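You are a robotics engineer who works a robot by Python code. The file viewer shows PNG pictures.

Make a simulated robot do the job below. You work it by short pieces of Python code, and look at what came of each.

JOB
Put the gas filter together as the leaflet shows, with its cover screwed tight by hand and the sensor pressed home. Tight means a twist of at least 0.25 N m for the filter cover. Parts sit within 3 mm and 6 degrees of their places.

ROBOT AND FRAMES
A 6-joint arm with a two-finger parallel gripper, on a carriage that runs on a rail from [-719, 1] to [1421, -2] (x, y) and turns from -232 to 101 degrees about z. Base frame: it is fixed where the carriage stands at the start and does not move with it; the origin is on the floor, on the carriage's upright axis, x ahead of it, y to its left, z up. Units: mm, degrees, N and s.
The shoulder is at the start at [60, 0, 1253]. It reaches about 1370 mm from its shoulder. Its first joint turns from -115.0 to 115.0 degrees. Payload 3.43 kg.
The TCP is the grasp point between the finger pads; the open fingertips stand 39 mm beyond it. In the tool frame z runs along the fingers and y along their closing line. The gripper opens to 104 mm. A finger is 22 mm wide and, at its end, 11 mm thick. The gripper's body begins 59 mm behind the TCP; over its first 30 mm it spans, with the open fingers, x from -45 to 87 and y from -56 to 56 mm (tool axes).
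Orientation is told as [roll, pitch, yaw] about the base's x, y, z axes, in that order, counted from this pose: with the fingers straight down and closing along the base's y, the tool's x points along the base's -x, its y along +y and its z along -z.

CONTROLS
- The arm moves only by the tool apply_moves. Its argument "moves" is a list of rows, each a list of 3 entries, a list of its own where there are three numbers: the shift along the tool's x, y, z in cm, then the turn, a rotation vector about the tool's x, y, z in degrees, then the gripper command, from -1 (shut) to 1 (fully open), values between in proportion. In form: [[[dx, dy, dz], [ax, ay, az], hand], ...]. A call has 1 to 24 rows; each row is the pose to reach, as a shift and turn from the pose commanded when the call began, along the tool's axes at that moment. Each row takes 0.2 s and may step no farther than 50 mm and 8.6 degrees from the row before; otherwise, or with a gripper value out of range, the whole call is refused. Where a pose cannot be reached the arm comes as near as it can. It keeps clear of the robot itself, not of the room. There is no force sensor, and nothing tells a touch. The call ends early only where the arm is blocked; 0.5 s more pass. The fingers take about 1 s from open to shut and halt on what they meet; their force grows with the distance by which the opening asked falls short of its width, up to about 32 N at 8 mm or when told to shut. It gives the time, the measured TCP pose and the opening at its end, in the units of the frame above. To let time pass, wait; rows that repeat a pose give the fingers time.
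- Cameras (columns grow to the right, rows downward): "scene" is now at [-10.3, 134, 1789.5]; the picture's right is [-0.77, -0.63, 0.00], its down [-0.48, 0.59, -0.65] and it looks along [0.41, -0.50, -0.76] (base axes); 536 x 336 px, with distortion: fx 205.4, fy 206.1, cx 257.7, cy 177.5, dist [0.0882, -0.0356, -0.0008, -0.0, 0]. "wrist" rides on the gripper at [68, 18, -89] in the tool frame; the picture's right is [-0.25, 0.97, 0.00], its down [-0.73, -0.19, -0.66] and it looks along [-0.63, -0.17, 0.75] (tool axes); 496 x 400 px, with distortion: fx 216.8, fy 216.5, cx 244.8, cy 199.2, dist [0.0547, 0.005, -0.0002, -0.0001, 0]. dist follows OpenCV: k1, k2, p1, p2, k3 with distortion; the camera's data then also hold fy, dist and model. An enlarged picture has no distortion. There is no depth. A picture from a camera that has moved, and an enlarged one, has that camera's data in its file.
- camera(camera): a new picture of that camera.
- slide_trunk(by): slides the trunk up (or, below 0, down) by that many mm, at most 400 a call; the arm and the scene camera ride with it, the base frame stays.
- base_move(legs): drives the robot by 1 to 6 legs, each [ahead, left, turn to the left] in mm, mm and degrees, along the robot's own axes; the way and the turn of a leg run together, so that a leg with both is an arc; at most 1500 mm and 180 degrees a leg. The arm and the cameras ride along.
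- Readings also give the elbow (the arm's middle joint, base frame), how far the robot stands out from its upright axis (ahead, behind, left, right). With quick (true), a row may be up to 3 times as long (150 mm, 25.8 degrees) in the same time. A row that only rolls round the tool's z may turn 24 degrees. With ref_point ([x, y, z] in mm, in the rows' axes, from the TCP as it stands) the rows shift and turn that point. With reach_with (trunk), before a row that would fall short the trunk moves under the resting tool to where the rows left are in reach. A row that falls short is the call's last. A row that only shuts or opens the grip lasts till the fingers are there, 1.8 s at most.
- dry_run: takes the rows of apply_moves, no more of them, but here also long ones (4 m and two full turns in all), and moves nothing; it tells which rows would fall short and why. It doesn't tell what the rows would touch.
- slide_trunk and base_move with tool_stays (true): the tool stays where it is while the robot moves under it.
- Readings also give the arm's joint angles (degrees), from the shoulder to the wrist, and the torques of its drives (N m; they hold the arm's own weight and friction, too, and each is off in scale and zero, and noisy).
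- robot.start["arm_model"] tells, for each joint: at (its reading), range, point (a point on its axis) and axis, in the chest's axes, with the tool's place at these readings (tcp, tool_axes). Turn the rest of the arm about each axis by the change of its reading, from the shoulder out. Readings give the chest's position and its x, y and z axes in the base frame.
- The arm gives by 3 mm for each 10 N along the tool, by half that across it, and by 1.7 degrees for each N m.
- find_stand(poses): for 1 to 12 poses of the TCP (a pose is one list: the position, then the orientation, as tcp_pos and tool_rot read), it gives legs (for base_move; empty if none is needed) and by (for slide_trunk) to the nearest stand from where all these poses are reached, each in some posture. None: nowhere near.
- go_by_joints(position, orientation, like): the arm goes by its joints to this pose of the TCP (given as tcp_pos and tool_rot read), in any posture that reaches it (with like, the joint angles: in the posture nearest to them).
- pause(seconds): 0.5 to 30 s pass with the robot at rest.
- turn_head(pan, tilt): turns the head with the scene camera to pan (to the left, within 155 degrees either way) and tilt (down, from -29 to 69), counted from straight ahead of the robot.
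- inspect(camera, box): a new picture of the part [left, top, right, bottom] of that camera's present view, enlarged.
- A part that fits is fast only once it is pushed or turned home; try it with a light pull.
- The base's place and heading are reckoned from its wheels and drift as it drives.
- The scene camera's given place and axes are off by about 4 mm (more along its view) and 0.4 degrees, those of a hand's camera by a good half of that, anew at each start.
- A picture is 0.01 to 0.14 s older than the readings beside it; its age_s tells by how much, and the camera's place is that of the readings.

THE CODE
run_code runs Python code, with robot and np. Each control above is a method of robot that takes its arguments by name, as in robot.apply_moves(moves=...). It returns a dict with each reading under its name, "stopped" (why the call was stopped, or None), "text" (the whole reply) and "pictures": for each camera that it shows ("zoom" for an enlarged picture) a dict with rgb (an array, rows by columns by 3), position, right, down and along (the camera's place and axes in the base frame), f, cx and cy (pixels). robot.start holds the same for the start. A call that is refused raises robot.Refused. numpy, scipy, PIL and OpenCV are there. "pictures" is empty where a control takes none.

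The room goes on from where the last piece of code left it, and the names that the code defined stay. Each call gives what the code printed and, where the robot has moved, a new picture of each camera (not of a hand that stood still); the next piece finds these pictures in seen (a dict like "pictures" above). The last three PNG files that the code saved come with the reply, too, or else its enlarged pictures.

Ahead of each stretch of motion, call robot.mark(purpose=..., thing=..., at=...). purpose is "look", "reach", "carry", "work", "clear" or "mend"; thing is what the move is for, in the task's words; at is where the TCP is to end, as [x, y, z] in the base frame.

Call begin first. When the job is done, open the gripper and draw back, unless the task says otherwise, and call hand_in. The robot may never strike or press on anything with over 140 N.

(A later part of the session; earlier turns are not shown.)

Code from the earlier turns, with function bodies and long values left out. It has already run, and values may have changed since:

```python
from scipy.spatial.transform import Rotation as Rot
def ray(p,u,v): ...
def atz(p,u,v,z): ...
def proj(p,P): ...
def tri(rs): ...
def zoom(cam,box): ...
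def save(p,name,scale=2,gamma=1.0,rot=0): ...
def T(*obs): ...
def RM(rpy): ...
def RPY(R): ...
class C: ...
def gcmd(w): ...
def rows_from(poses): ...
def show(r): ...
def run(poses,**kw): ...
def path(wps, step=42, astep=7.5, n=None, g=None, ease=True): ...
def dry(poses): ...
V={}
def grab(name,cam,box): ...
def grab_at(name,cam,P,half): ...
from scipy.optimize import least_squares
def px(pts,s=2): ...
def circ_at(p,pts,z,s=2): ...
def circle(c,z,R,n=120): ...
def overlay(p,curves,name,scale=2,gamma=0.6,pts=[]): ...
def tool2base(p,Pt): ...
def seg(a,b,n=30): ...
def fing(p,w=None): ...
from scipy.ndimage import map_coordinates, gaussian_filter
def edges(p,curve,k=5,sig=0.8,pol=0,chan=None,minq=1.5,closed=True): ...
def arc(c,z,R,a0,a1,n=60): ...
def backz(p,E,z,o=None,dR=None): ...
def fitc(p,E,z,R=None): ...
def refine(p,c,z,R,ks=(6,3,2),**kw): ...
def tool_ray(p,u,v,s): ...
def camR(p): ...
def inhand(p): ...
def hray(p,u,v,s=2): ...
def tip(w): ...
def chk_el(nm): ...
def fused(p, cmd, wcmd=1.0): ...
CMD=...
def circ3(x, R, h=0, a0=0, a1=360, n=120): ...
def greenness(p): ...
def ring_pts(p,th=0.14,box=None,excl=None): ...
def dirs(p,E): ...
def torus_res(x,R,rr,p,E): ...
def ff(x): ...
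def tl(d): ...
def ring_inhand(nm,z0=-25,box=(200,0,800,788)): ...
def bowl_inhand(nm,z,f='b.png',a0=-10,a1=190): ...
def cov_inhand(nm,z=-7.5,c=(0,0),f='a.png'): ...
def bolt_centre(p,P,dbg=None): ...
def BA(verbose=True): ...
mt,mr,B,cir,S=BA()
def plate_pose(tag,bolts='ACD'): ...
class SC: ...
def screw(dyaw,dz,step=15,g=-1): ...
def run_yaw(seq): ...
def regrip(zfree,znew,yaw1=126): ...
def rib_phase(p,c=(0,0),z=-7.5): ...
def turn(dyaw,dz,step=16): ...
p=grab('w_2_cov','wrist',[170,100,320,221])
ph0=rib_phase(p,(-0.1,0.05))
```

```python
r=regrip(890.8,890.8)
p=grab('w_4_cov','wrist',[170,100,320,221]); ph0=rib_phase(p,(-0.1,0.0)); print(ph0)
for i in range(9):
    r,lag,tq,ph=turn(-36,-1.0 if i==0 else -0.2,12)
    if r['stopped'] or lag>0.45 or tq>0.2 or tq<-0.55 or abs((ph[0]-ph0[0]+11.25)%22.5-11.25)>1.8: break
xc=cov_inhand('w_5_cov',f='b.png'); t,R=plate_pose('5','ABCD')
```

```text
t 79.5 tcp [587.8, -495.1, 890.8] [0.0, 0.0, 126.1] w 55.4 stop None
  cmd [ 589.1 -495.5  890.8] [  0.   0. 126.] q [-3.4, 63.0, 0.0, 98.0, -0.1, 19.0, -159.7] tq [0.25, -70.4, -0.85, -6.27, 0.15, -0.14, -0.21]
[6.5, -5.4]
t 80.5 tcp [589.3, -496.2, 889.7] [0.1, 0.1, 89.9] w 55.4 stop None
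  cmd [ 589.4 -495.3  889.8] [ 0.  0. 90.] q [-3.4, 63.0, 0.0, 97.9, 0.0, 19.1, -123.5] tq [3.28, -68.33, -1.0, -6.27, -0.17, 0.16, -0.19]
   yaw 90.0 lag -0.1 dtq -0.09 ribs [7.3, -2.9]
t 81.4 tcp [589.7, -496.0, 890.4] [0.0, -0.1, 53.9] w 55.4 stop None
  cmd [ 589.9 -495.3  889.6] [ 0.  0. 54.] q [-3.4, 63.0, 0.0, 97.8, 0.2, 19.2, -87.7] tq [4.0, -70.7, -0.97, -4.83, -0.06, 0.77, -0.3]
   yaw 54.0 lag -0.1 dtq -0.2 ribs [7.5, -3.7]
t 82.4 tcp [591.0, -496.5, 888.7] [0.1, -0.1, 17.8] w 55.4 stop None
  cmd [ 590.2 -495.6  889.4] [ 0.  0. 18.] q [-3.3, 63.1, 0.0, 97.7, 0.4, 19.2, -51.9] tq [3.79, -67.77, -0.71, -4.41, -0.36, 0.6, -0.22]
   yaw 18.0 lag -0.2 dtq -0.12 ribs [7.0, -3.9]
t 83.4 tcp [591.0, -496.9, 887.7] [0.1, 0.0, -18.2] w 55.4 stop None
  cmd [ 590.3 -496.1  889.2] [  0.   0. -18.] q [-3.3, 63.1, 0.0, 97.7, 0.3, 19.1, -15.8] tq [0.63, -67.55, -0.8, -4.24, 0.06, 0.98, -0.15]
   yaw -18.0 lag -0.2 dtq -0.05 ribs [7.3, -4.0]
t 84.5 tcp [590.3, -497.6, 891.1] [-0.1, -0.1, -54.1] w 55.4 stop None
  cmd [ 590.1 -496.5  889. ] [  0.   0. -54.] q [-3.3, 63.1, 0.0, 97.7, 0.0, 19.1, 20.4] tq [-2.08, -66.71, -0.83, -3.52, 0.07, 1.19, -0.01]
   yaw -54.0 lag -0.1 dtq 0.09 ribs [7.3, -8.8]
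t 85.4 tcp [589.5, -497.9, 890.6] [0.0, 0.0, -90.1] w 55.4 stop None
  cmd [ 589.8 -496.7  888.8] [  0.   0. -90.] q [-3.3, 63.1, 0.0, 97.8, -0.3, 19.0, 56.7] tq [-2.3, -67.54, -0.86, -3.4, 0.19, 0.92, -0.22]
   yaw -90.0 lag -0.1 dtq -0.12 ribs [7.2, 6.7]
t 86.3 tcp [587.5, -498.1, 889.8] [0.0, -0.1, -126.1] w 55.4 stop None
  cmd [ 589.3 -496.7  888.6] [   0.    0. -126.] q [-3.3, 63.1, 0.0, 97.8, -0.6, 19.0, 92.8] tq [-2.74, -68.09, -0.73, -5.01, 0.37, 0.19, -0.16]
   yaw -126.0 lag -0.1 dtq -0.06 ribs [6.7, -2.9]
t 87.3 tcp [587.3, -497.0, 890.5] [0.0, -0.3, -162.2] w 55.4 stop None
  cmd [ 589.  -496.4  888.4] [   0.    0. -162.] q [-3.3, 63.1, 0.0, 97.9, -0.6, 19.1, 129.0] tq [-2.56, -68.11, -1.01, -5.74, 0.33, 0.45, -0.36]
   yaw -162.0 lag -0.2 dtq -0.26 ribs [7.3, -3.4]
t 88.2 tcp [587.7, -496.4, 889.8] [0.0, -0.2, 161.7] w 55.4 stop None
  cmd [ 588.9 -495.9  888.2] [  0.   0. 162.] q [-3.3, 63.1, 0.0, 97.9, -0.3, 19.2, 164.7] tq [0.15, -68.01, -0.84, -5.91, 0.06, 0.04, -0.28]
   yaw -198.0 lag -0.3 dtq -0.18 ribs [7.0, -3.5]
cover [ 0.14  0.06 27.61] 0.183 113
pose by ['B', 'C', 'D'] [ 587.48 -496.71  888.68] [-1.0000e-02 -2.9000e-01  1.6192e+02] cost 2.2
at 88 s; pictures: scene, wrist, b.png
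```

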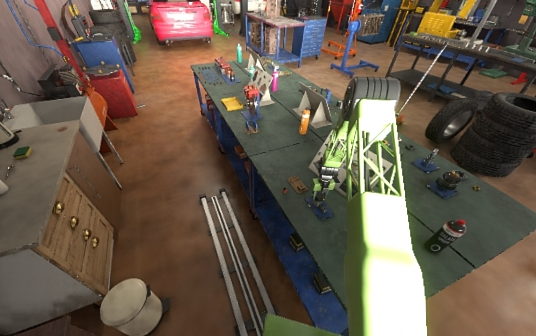

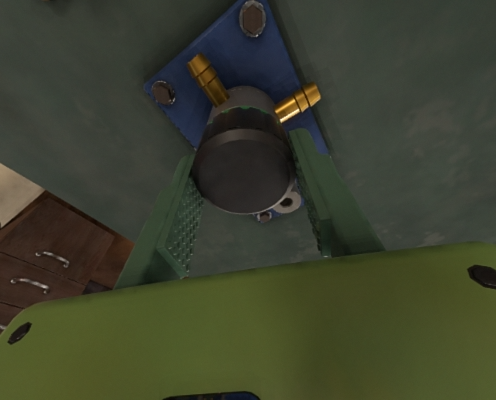

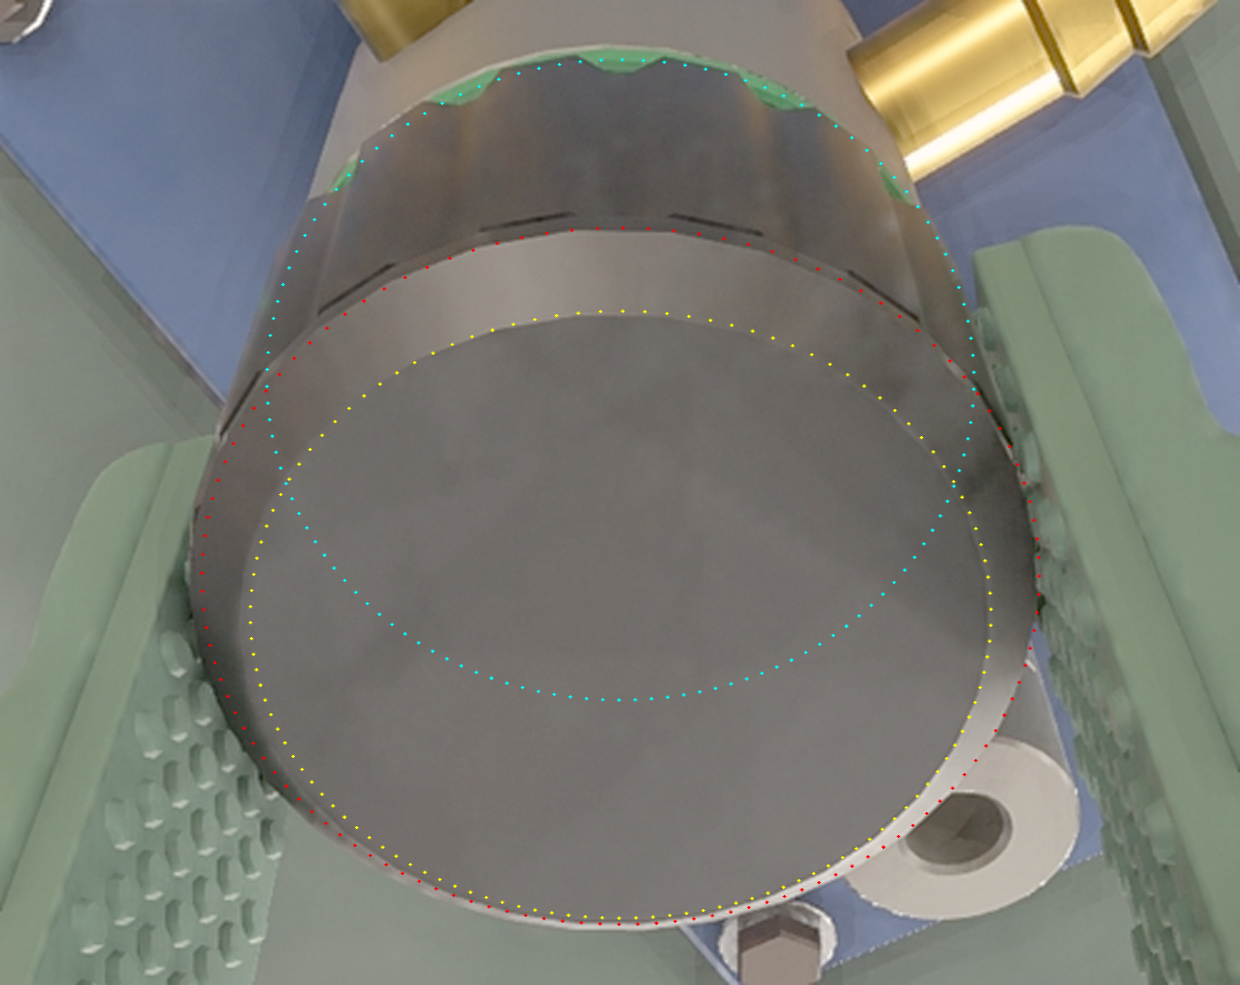

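```python
r=regrip(889.0,889.0)
p=grab('w_6_cov','wrist',[170,100,320,221]); ph0=rib_phase(p,(-0.1,0.0)); print(ph0)
for i in range(9):
    r,lag,tq,ph=turn(-36,-0.9 if i==0 else -0.2,12)
    if r['stopped'] or lag>0.35 or tq>0.2 or tq<-0.55 or abs((ph[0]-ph0[0]+11.25)%22.5-11.25)>2.2: break
xc=cov_inhand('w_7_cov',f='b.png'); t,R=plate_pose('7','ABCD')
save(grab_at('s_7','scene',[589,-497,860],30),'c.png',3,0.6)
```

```text
t 94.1 tcp [588.9, -495.5, 888.1] [0.0, 0.1, 126.1] w 56.2 stop None
  cmd [ 589.1 -495.5  889. ] [  0.   0. 126.] q [-3.4, 63.2, 0.0, 97.9, -0.3, 18.9, -159.6] tq [0.55, -70.26, -0.79, -6.39, -0.2, 0.65, 0.02]
[-1.6, 9.5]
t 95.1 tcp [589.6, -495.3, 888.0] [0.2, 0.0, 89.9] w 56.2 stop None
  cmd [ 589.4 -495.3  888.1] [ 0.  0. 90.] q [-3.4, 63.2, 0.0, 97.9, -0.2, 19.0, -123.3] tq [0.9, -70.52, -0.79, -6.09, 0.51, 0.28, -0.58]
   yaw 90.0 lag -0.1 dtq -0.48 ribs [-1.9, 11.1]
t 96.0 tcp [588.8, -495.6, 887.7] [0.1, 0.0, 53.9] w 56.2 stop None
  cmd [ 589.9 -495.3  887.9] [ 0.  0. 54.] q [-3.4, 63.2, 0.0, 97.8, -0.1, 19.1, -87.4] tq [0.68, -68.99, -0.99, -4.07, 0.44, 1.2, -0.54]
   yaw 54.0 lag -0.1 dtq -0.44 ribs [-1.7, 10.9]
t 96.9 tcp [590.5, -497.1, 887.1] [0.2, -0.1, 17.8] w 56.2 stop None
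  cmd [ 590.2 -495.6  887.7] [ 0.  0. 18.] q [-3.4, 63.2, 0.0, 97.7, 0.1, 19.2, -51.5] tq [0.7, -69.3, -0.93, -4.44, -0.06, 1.23, -0.27]
   yaw 18.0 lag -0.2 dtq -0.17 ribs [-1.9, 8.8]
t 97.8 tcp [589.5, -496.9, 888.0] [0.1, 0.1, -17.8] w 56.2 stop None
  cmd [ 590.3 -496.1  887.5] [  0.   0. -18.] q [-3.3, 63.3, 0.0, 97.6, 0.2, 19.1, -16.2] tq [0.85, -67.53, -0.63, -3.86, 0.03, 0.53, 0.1]
   yaw -18.0 lag 0.2 dtq 0.2 ribs [-1.8, 8.5]
t 98.8 tcp [587.9, -497.6, 887.6] [0.0, 0.0, -52.8] w 56.2 stop None
  cmd [ 590.1 -496.5  887.3] [  0.   0. -54.] q [-3.3, 63.2, 0.0, 97.8, -0.2, 18.9, 19.3] tq [0.81, -69.91, -0.83, -6.17, 0.67, 0.31, 0.5]
   yaw -54.0 lag 1.2 dtq 0.6 ribs [-2.8, 0.4]
cover [-2.000e-02 -9.000e-01  2.775e+01] 0.121 107
pose by ['A', 'C'] [ 588.53 -496.74  887.27] [-4.000e-02 -1.400e-01 -5.273e+01] cost 0.3
at 99 s; pictures: scene, wrist, b.png, c.png
```

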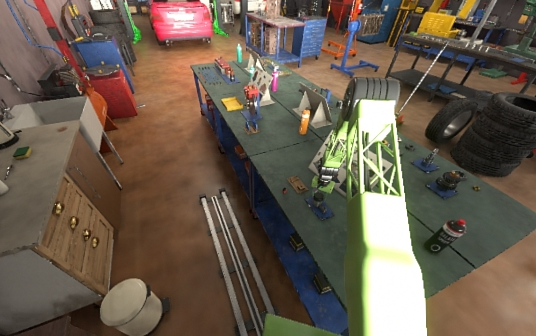

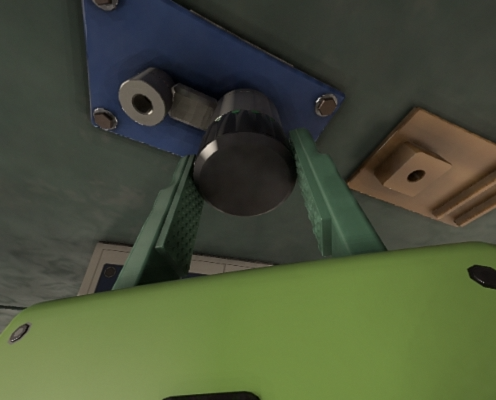

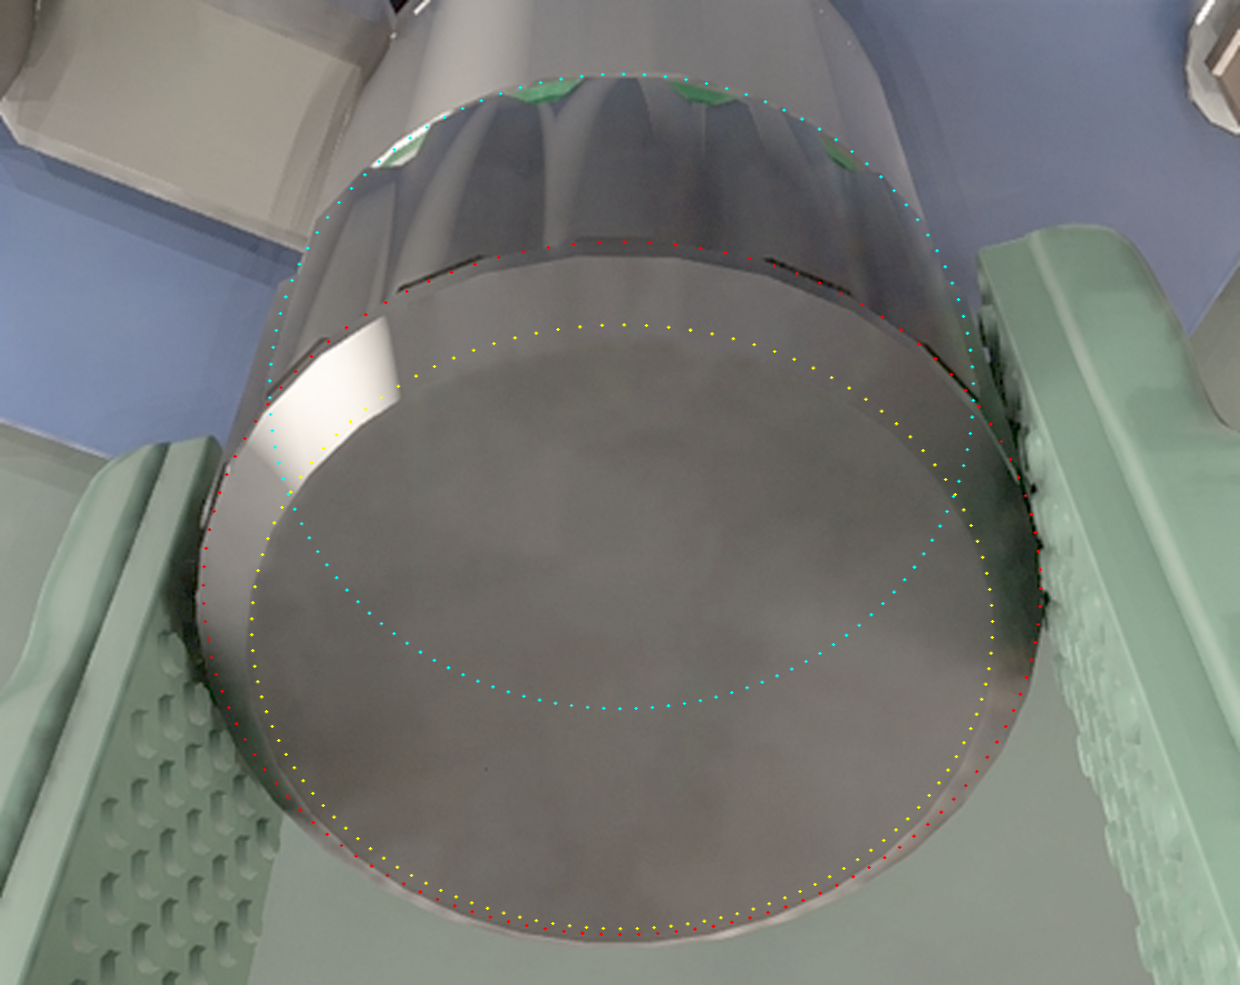

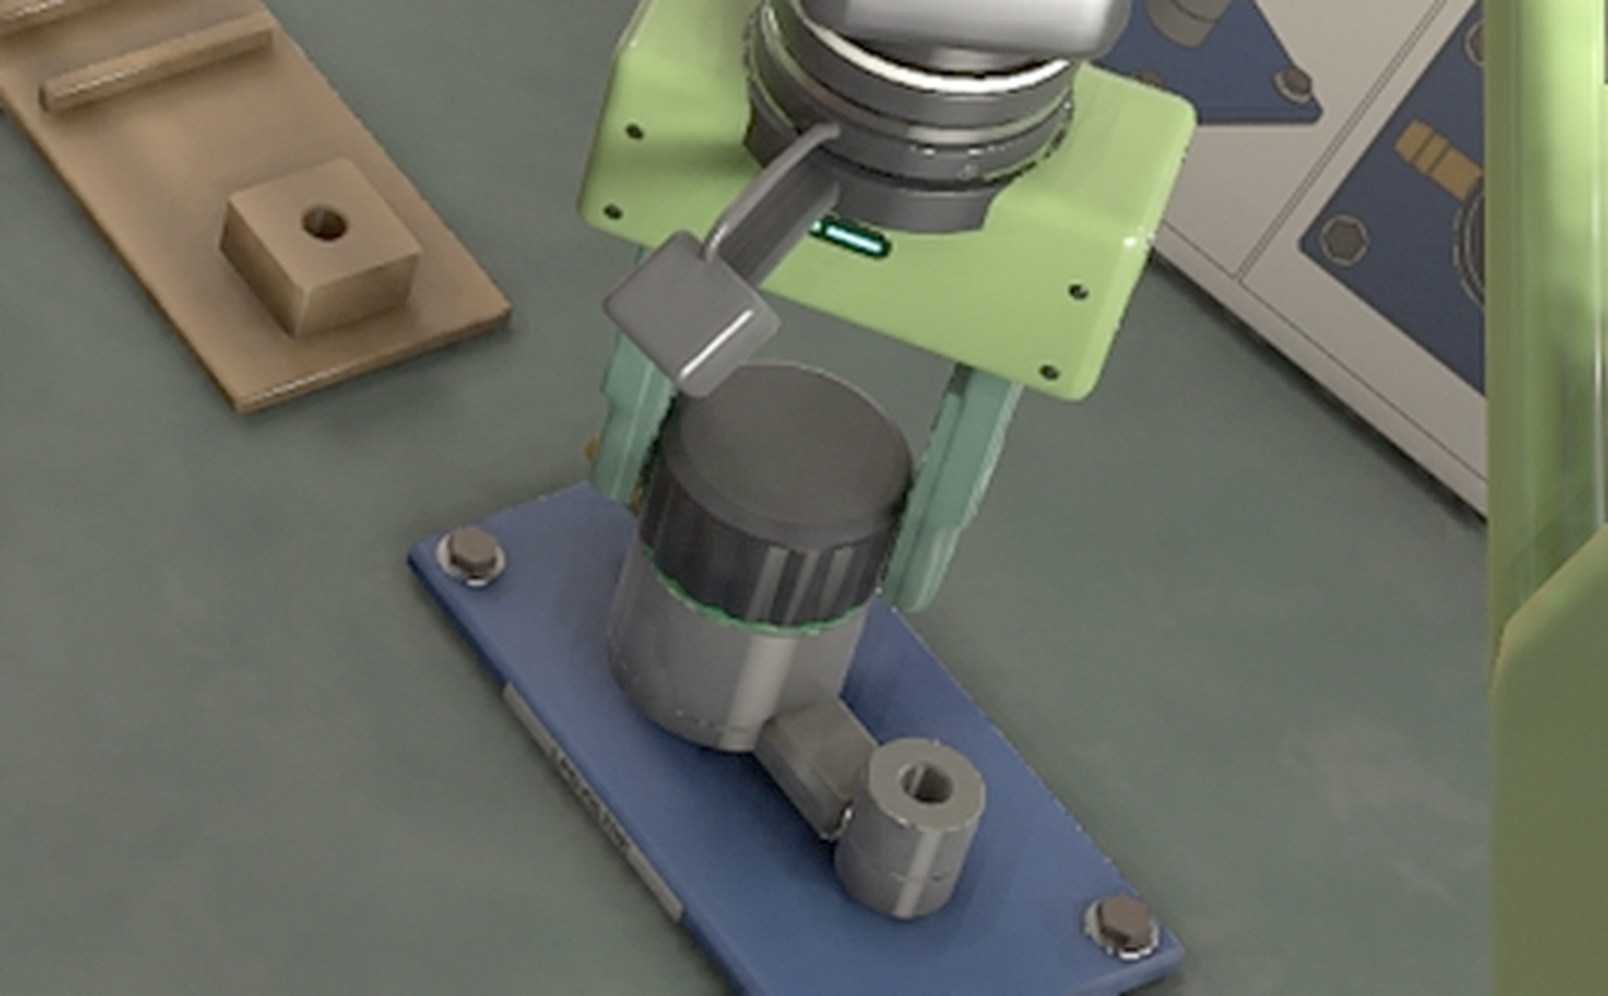

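```python
r=robot.pause(seconds=0.5); show(r); C.last=r
# locate the sensor from the views so far
F={n:fused(p,CMD.get(n[2])) for n,p in V.items() if n.startswith('w_')}
ft=F['w_t_sens']
top_o=[(238,505),(255,477),(300,468),(360,484),(420,520),(450,560),(440,594),(400,604),(340,596),(275,560)]
for z in (850,855,860,865): print(z,circ_at(ft,top_o,z))
print(T((ft,343,537,2),(V['s_a'],65,288,3)))
o,d=ray(ft,*px([(660,225)])[0]); print('foot',o+d*(803-o[2])/d[2])
```

```text
t 99.3 tcp [587.9, -497.5, 887.6] [0.0, 0.0, -52.9] w 56.2 stop None
  cmd [ 590.1 -496.5  887.3] [  0.   0. -54.] q [-3.3, 63.2, 0.0, 97.8, -0.2, 18.9, 19.4] tq [0.56, -70.34, -0.74, -6.58, 0.62, 0.35, 0.54]
850 (array([ 742.24, -360.88]), np.float64(7.47), np.float64(0.09))
855 (array([ 738.29, -367.14]), np.float64(7.24), np.float64(0.09))
860 (array([ 734.34, -373.39]), np.float64(7.01), np.float64(0.09))
865 (array([ 730.39, -379.64]), np.float64(6.78), np.float64(0.08))
(array([ 750.1, -348.5,  839.9]), array([0.2, 0.2]))
foot [ 744.07890209 -358.5817669   803.        ]
at 99 s; pictures: scene, wrist
```

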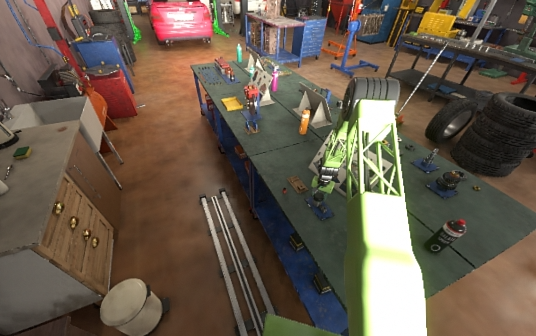

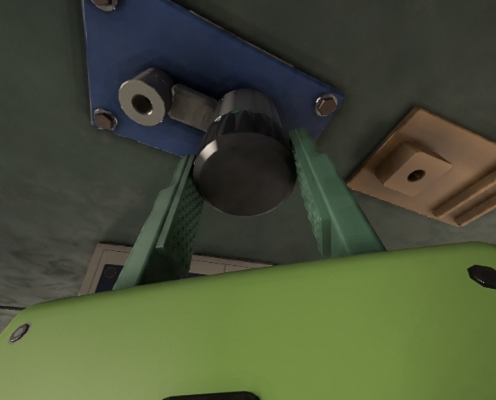

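```python
robot.mark(purpose='clear',thing='filter cover',at=[588.6,-497,922])
Rz=RM([0,0,-53.5]); P=lambda z:[589.9,-496.5,z]
r=run([(P(887.6),Rz,gcmd(62)),(P(889),Rz,gcmd(67)),(P(898),Rz,gcmd(68)),(P(912),Rz,gcmd(68)),(P(925),Rz,gcmd(68))])
save(grab_at('w_8_cov','wrist',[589,-497,860],55),'c.png',2,0.6); CMD['8']=tuple(C.p)
robot.mark(purpose='reach',thing='sensor',at=[744,-358.5,897])
ps=path([([680,-415,928],[0,0,-22]),([745.3,-357.6,897],[0,0,0])],step=28,astep=7.5,g=gcmd(46))
dry(ps); r=run(ps); CMD['9']=tuple(C.p)
p=grab_at('w_9_sens','wrist',[744,-358.5,830],42); F['w_9_sens']=f=fused(p,C.p,0.5)
c=(744,-358.5)
overlay(f,[circle(c,848,7.5),circle(c,835,11),circle(c,816,11),circle(c,802,5)],'a.png',2.5)
```

```text
t 100.9 tcp [587.5, -497.7, 926.2] [0.1, -0.1, -53.4] w 68.4 stop None
  cmd [ 589.9 -496.5  925. ] [  0.    0.  -53.5] q [-3.3, 60.4, 0.0, 98.8, -0.1, 20.7, 19.9] tq [-0.26, -69.04, -0.82, -7.05, 0.05, 0.16, -0.1]
every row is in reach
t 103.3 tcp [743.7, -357.5, 896.7] [-0.1, 0.0, -0.1] w 46.4 stop None
  cmd [ 745.3 -357.6  897. ] [ 0.  0. -0.] q [-16.2, 65.6, 0.0, 86.3, -0.2, 28.2, -20.6] tq [0.28, -73.1, -0.87, -8.99, 0.09, 0.2, -0.11]
at 103 s; pictures: scene, wrist, c.png, a.png
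```

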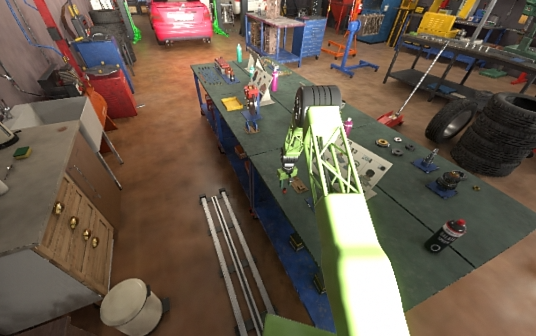

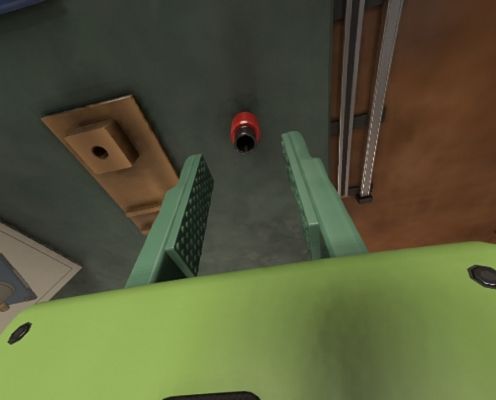

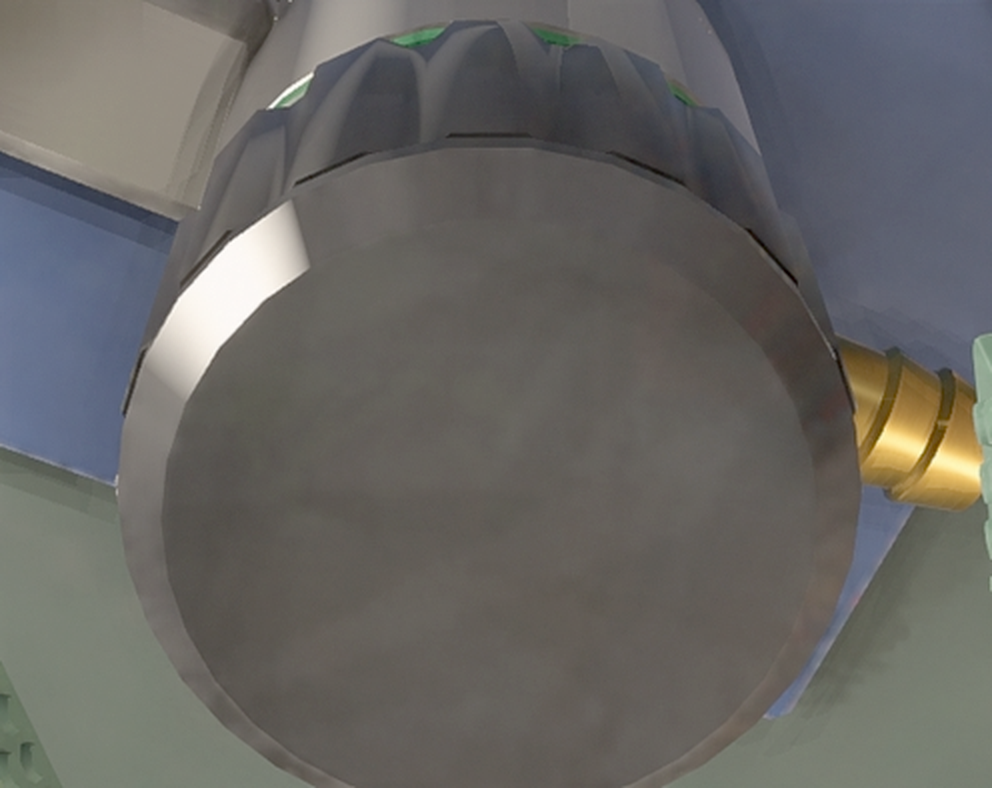

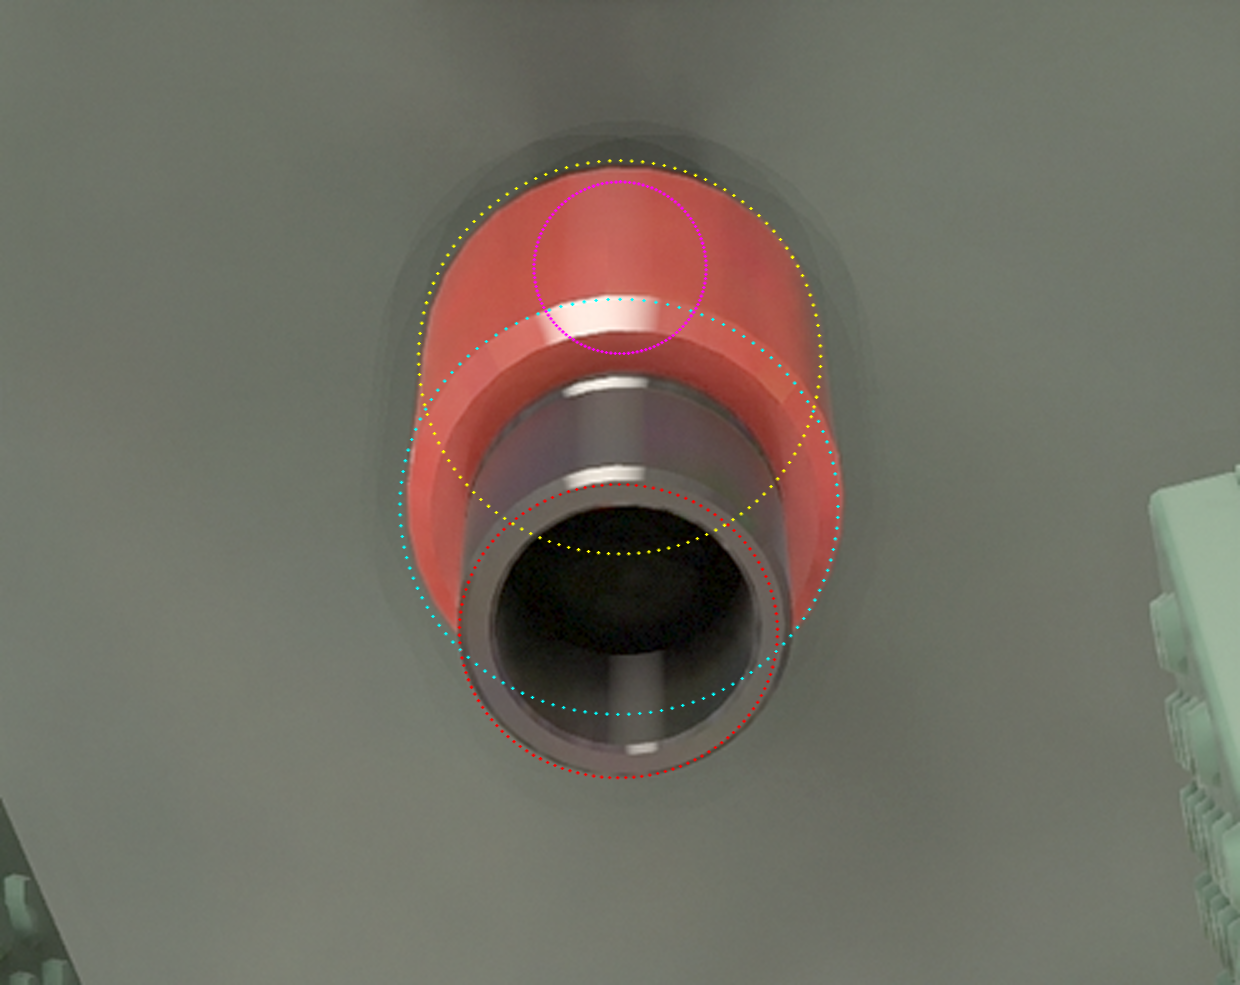

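```python
top9=[(462,630),(490,545),(550,497),(622,484),(700,503),(760,555),(785,630),(762,712),(700,762),(622,774),(540,757),(482,700)]
for z in (846,848,850): print(z,circ_at(f,top9,z,2.5),circ_at(ft,top_o,z))
c=(743.8,-358.3)
overlay(ft,[circle(c,848,7.5),circle(c,834.5,10.9),circle(c,817,10.9),circle(c,802.5,5),circle(c,810,5.2),circle(c,836,9.6)],'a.png',2.5)
overlay(f,[circle(c,848,7.5),circle(c,834.5,10.9),circle(c,817,10.9),circle(c,802.5,5),circle(c,810,5.2),circle(c,836,9.6)],'b.png',2)
fg=F['w_g_sock']; cs=cir['sock_o']
overlay(fg,[circle(cs,cs[2],cs[3]),circle(cs,cs[2],5.9),circle(cs,cs[2]-0.7,5.2),circle(cs,cs[2]-15,5.2),circle(cs,cs[2]-18,5.2)],'c.png',2)
```

```text
846 (array([ 745.03, -358.5 ]), np.float64(7.68), np.float64(0.11)) (array([ 745.41, -355.88]), np.float64(7.66), np.float64(0.09))
848 (array([ 744.06, -358.25]), np.float64(7.57), np.float64(0.11)) (array([ 743.83, -358.38]), np.float64(7.57), np.float64(0.09))
850 (array([ 743.09, -357.99]), np.float64(7.46), np.float64(0.11)) (array([ 742.24, -360.88]), np.float64(7.47), np.float64(0.09))
at 103 s; pictures: a.png, b.png, c.png
```

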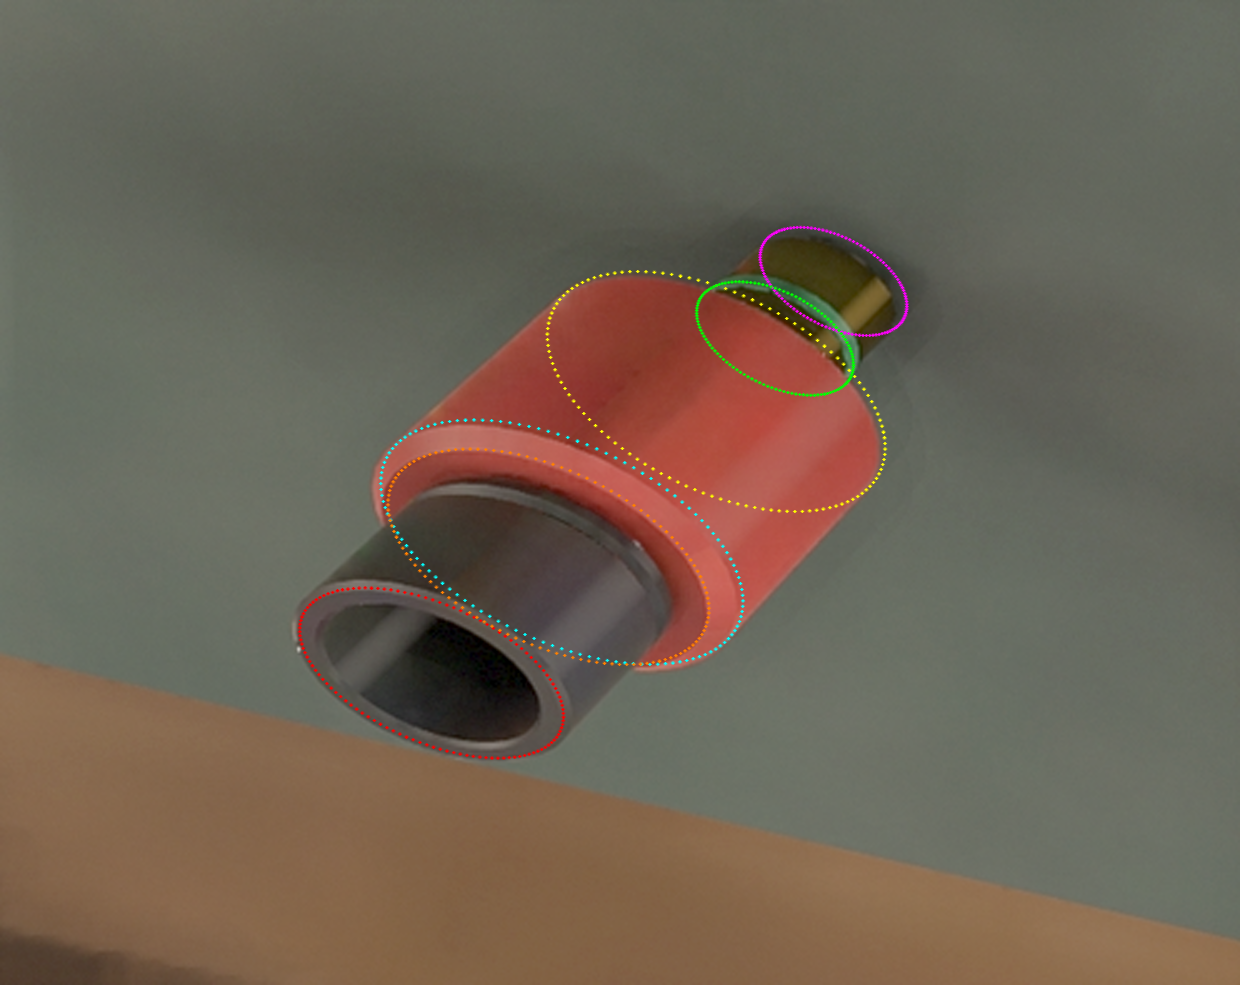

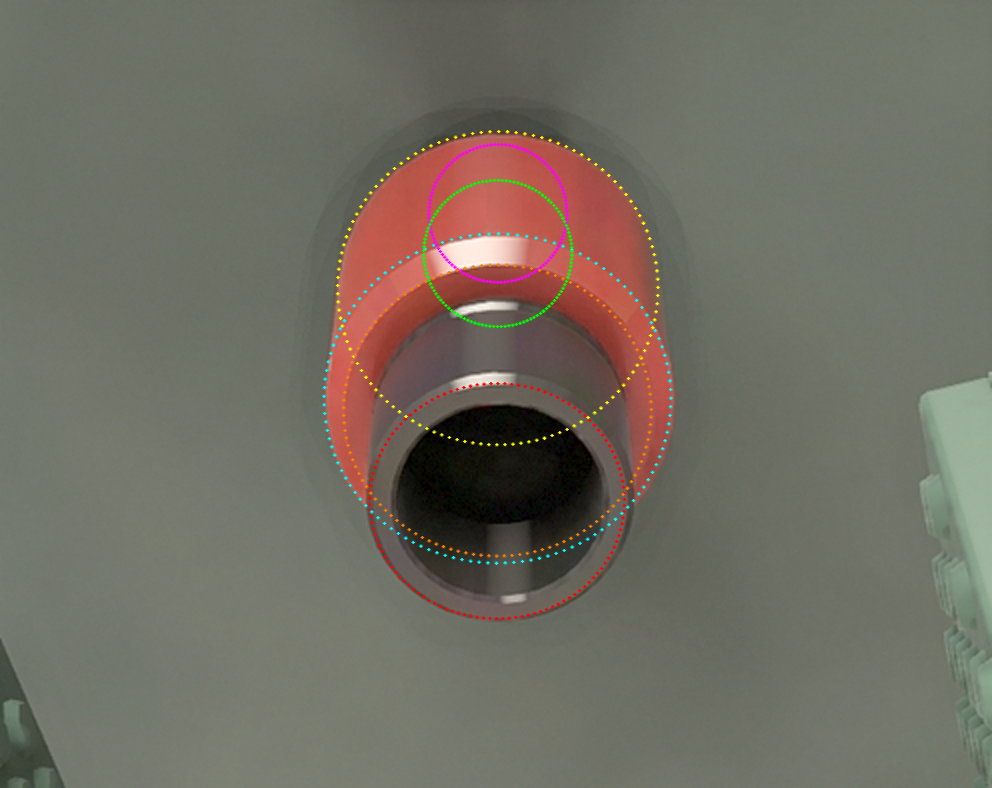

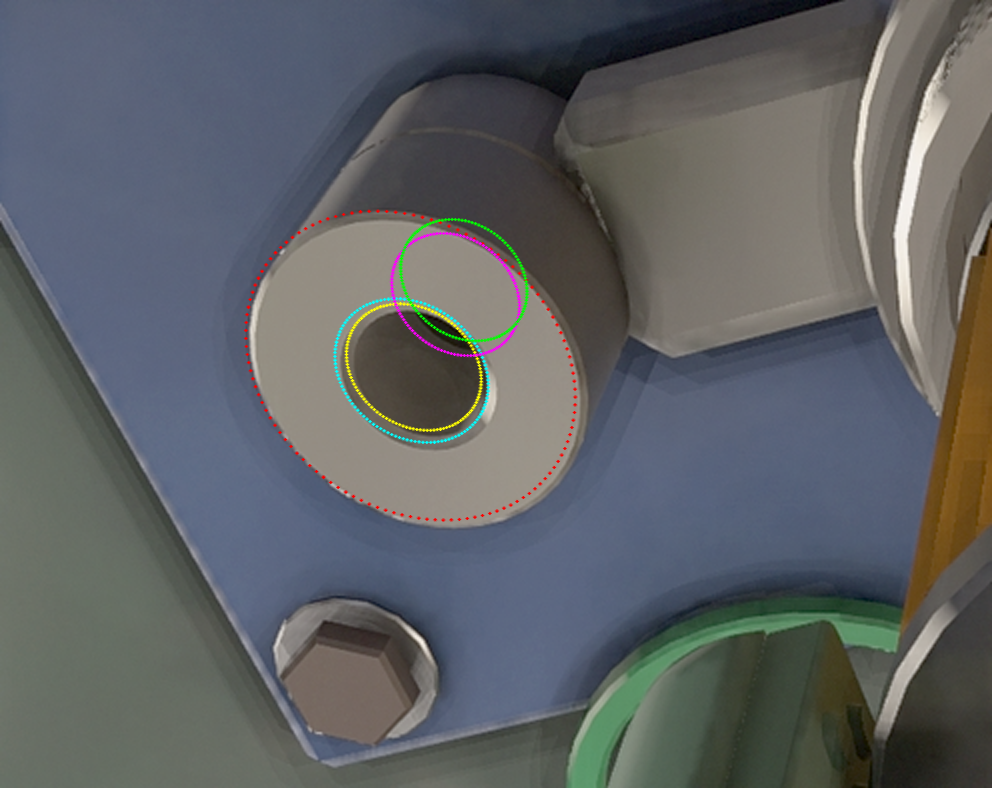

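```python
d=np.array([744.0,-358.2])-f['t'][:2]; print(f['t'],d)
sxy=C.p[:2]+d; R00=RM([0.05,0,0.1])
robot.mark(purpose='reach',thing='sensor',at=[744,-358,843])
r=run([([*sxy,888],R00,gcmd(42)),([*sxy,872],R00,gcmd(36)),([*sxy,856],R00,gcmd(32)),([*sxy,847],R00,gcmd(32)),([*sxy,843],R00,gcmd(32))])
def sens_inhand(nm,ztop=5.0,c=(0,0),f='a.png'):
    p=grab(nm,'wrist',[203,125,286,192+10]); h=inhand(p)
    E,x1,e,k=refine(h,c,ztop-0.4,7.9,ks=(10,4,2),pol=0,minq=0.8); print('top',x1,e,k)
    red=[1,-1,0]
    cc,R=x1[:2],10.9
    for k in (6,3,2):
        E=edges(h,arc(cc,ztop-30.5,R,20,160),k=k,pol=-1,chan=red); x2,e,n=fitc(h,E,ztop-30.5,R=10.9); cc=x2[:2]
    print('body bottom',x2[:2],e,n)
    overlay(h,[circle(x1[:2],ztop,7.55),circle(x1[:2],ztop-13.2,10.9),circle(x1[:2],ztop-30.5,10.9),circle(x1[:2],ztop-45.5,4.9)],f,2.5); return x1,x2
sens_inhand('w_A_sens');
```

```text
[ 743.25143009 -358.24949208  896.62293279] [0.74856991 0.04949208]
t 104.7 tcp [745.2, -358.0, 841.8] [0.0, 0.1, 0.0] w 31.4 stop None
  cmd [ 746.  -357.6  843. ] [0.  0.  0.1] q [-16.3, 69.6, 0.0, 84.3, -0.2, 26.3, -20.6] tq [0.17, -75.86, -0.64, -8.05, 0.02, 0.09, -0.13]
top [ 0.21 -0.03  7.02] 0.093 104
body bottom [-0.27  0.85] 0.023 60
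at 105 s; pictures: scene, wrist, a.png
```

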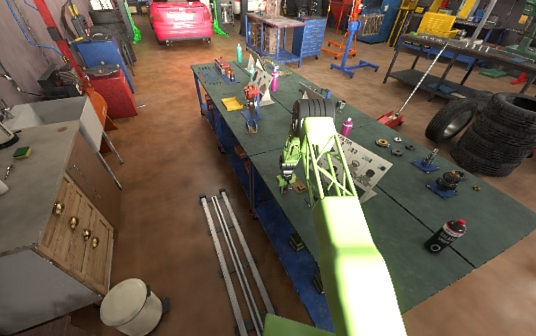

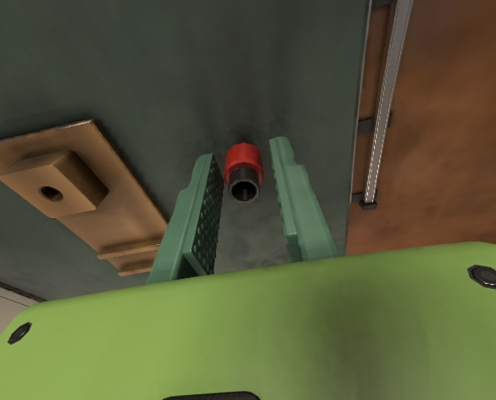

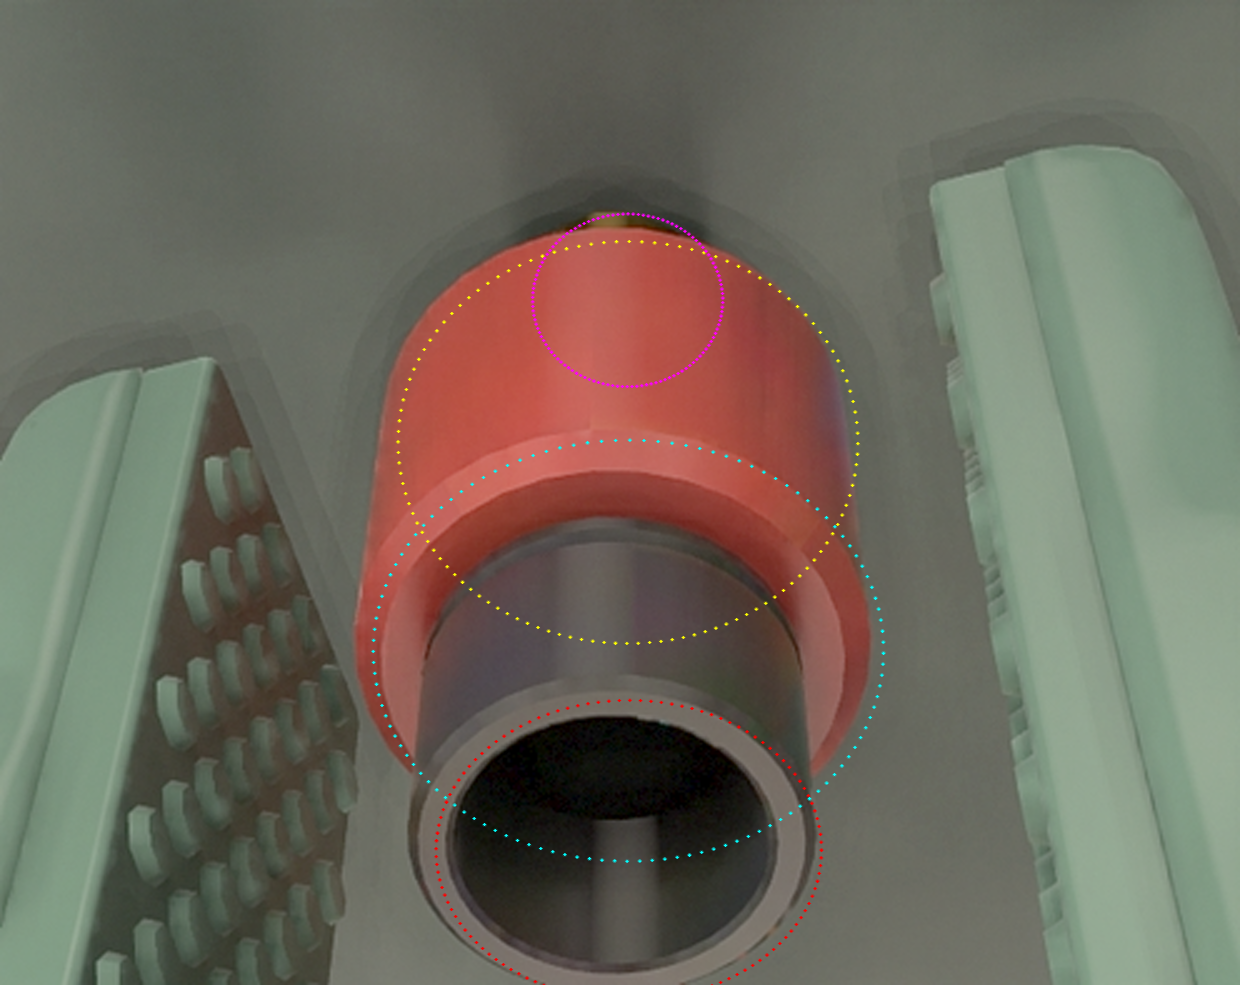

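```python
r=run([(C.p,C.R,gcmd(20)),(C.p,C.R,-1)])
def sens_fit(nm,x0=(-0.2,0.6,5.2,0,0),f='a.png',new=True):
    if new: grab(nm,'wrist',[195,130,295,211])
    h=inhand(V[nm]); x=np.array(x0,float); red=[1,-1,0]
    # model circles: (radius, height below the top, arc, polarity, channel)
    M=[(6.15,0,5,175,1,None),(10.9,-30.5,25,155,-1,red),(7.95,-0.7,200,340,0,None),(7.95,-11,30,150,1,red)]
    for k in (6,3,2):
        Es=[edges(h,circ3(x,R,hh,a0,a1,50),k=k,pol=pol,chan=ch,minq=0.8) for R,hh,a0,a1,pol,ch in M]
        def rs(x):
            out=[]
            for (R,hh,*_),E in zip(M,Es):
                if len(E)==0: continue
                Mx=Rot.from_rotvec([x[3],x[4],0],degrees=True).as_matrix(); o=Mx.T@(h['position']-x[:3]); d=dirs(h,E)@Mx
                Q=o+d*((hh-o[2])/d[:,2])[:,None]; out.append(np.linalg.norm(Q[:,:2],axis=1)-R)
            return np.concatenate(out)
        s=least_squares(rs,x,loss='soft_l1',f_scale=0.05); x=s.x
    print('sensor top, tilt',x.round(2),np.median(abs(s.fun)).round(3),'stem end',circ3(x,0,-45.5,n=1)[0].round(2))
    overlay(h,[circ3(x,R,hh,a0,a1,40) for R,hh,a0,a1,*_ in M]+[circ3(x,10.9,-13.2,0,180,40),circ3(x,4.9,-44.5,0,180,30)],f,2.5); return x
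xA=sens_fit('w_A_sens',f='b.png',new=False)
xB=sens_fit('w_B_sens')
```

```text
t 105.9 tcp [745.2, -358.0, 842.1] [0.0, 0.1, 0.0] w 21.9 stop None
  cmd [ 746.  -357.6  843. ] [0.  0.  0.1] q [-16.3, 69.6, 0.0, 84.3, -0.2, 26.3, -20.6] tq [-0.07, -75.18, -0.86, -8.24, 0.04, 0.08, -0.08]
sensor top, tilt [-0.05  1.67  6.32 -0.51  0.03] 0.031 stem end [ -0.07   1.26 -39.17]
sensor top, tilt [ 0.16  1.83  6.51 -0.58  0.03] 0.037 stem end [  0.14   1.37 -38.99]
at 106 s; pictures: scene, wrist, b.png, a.png
```

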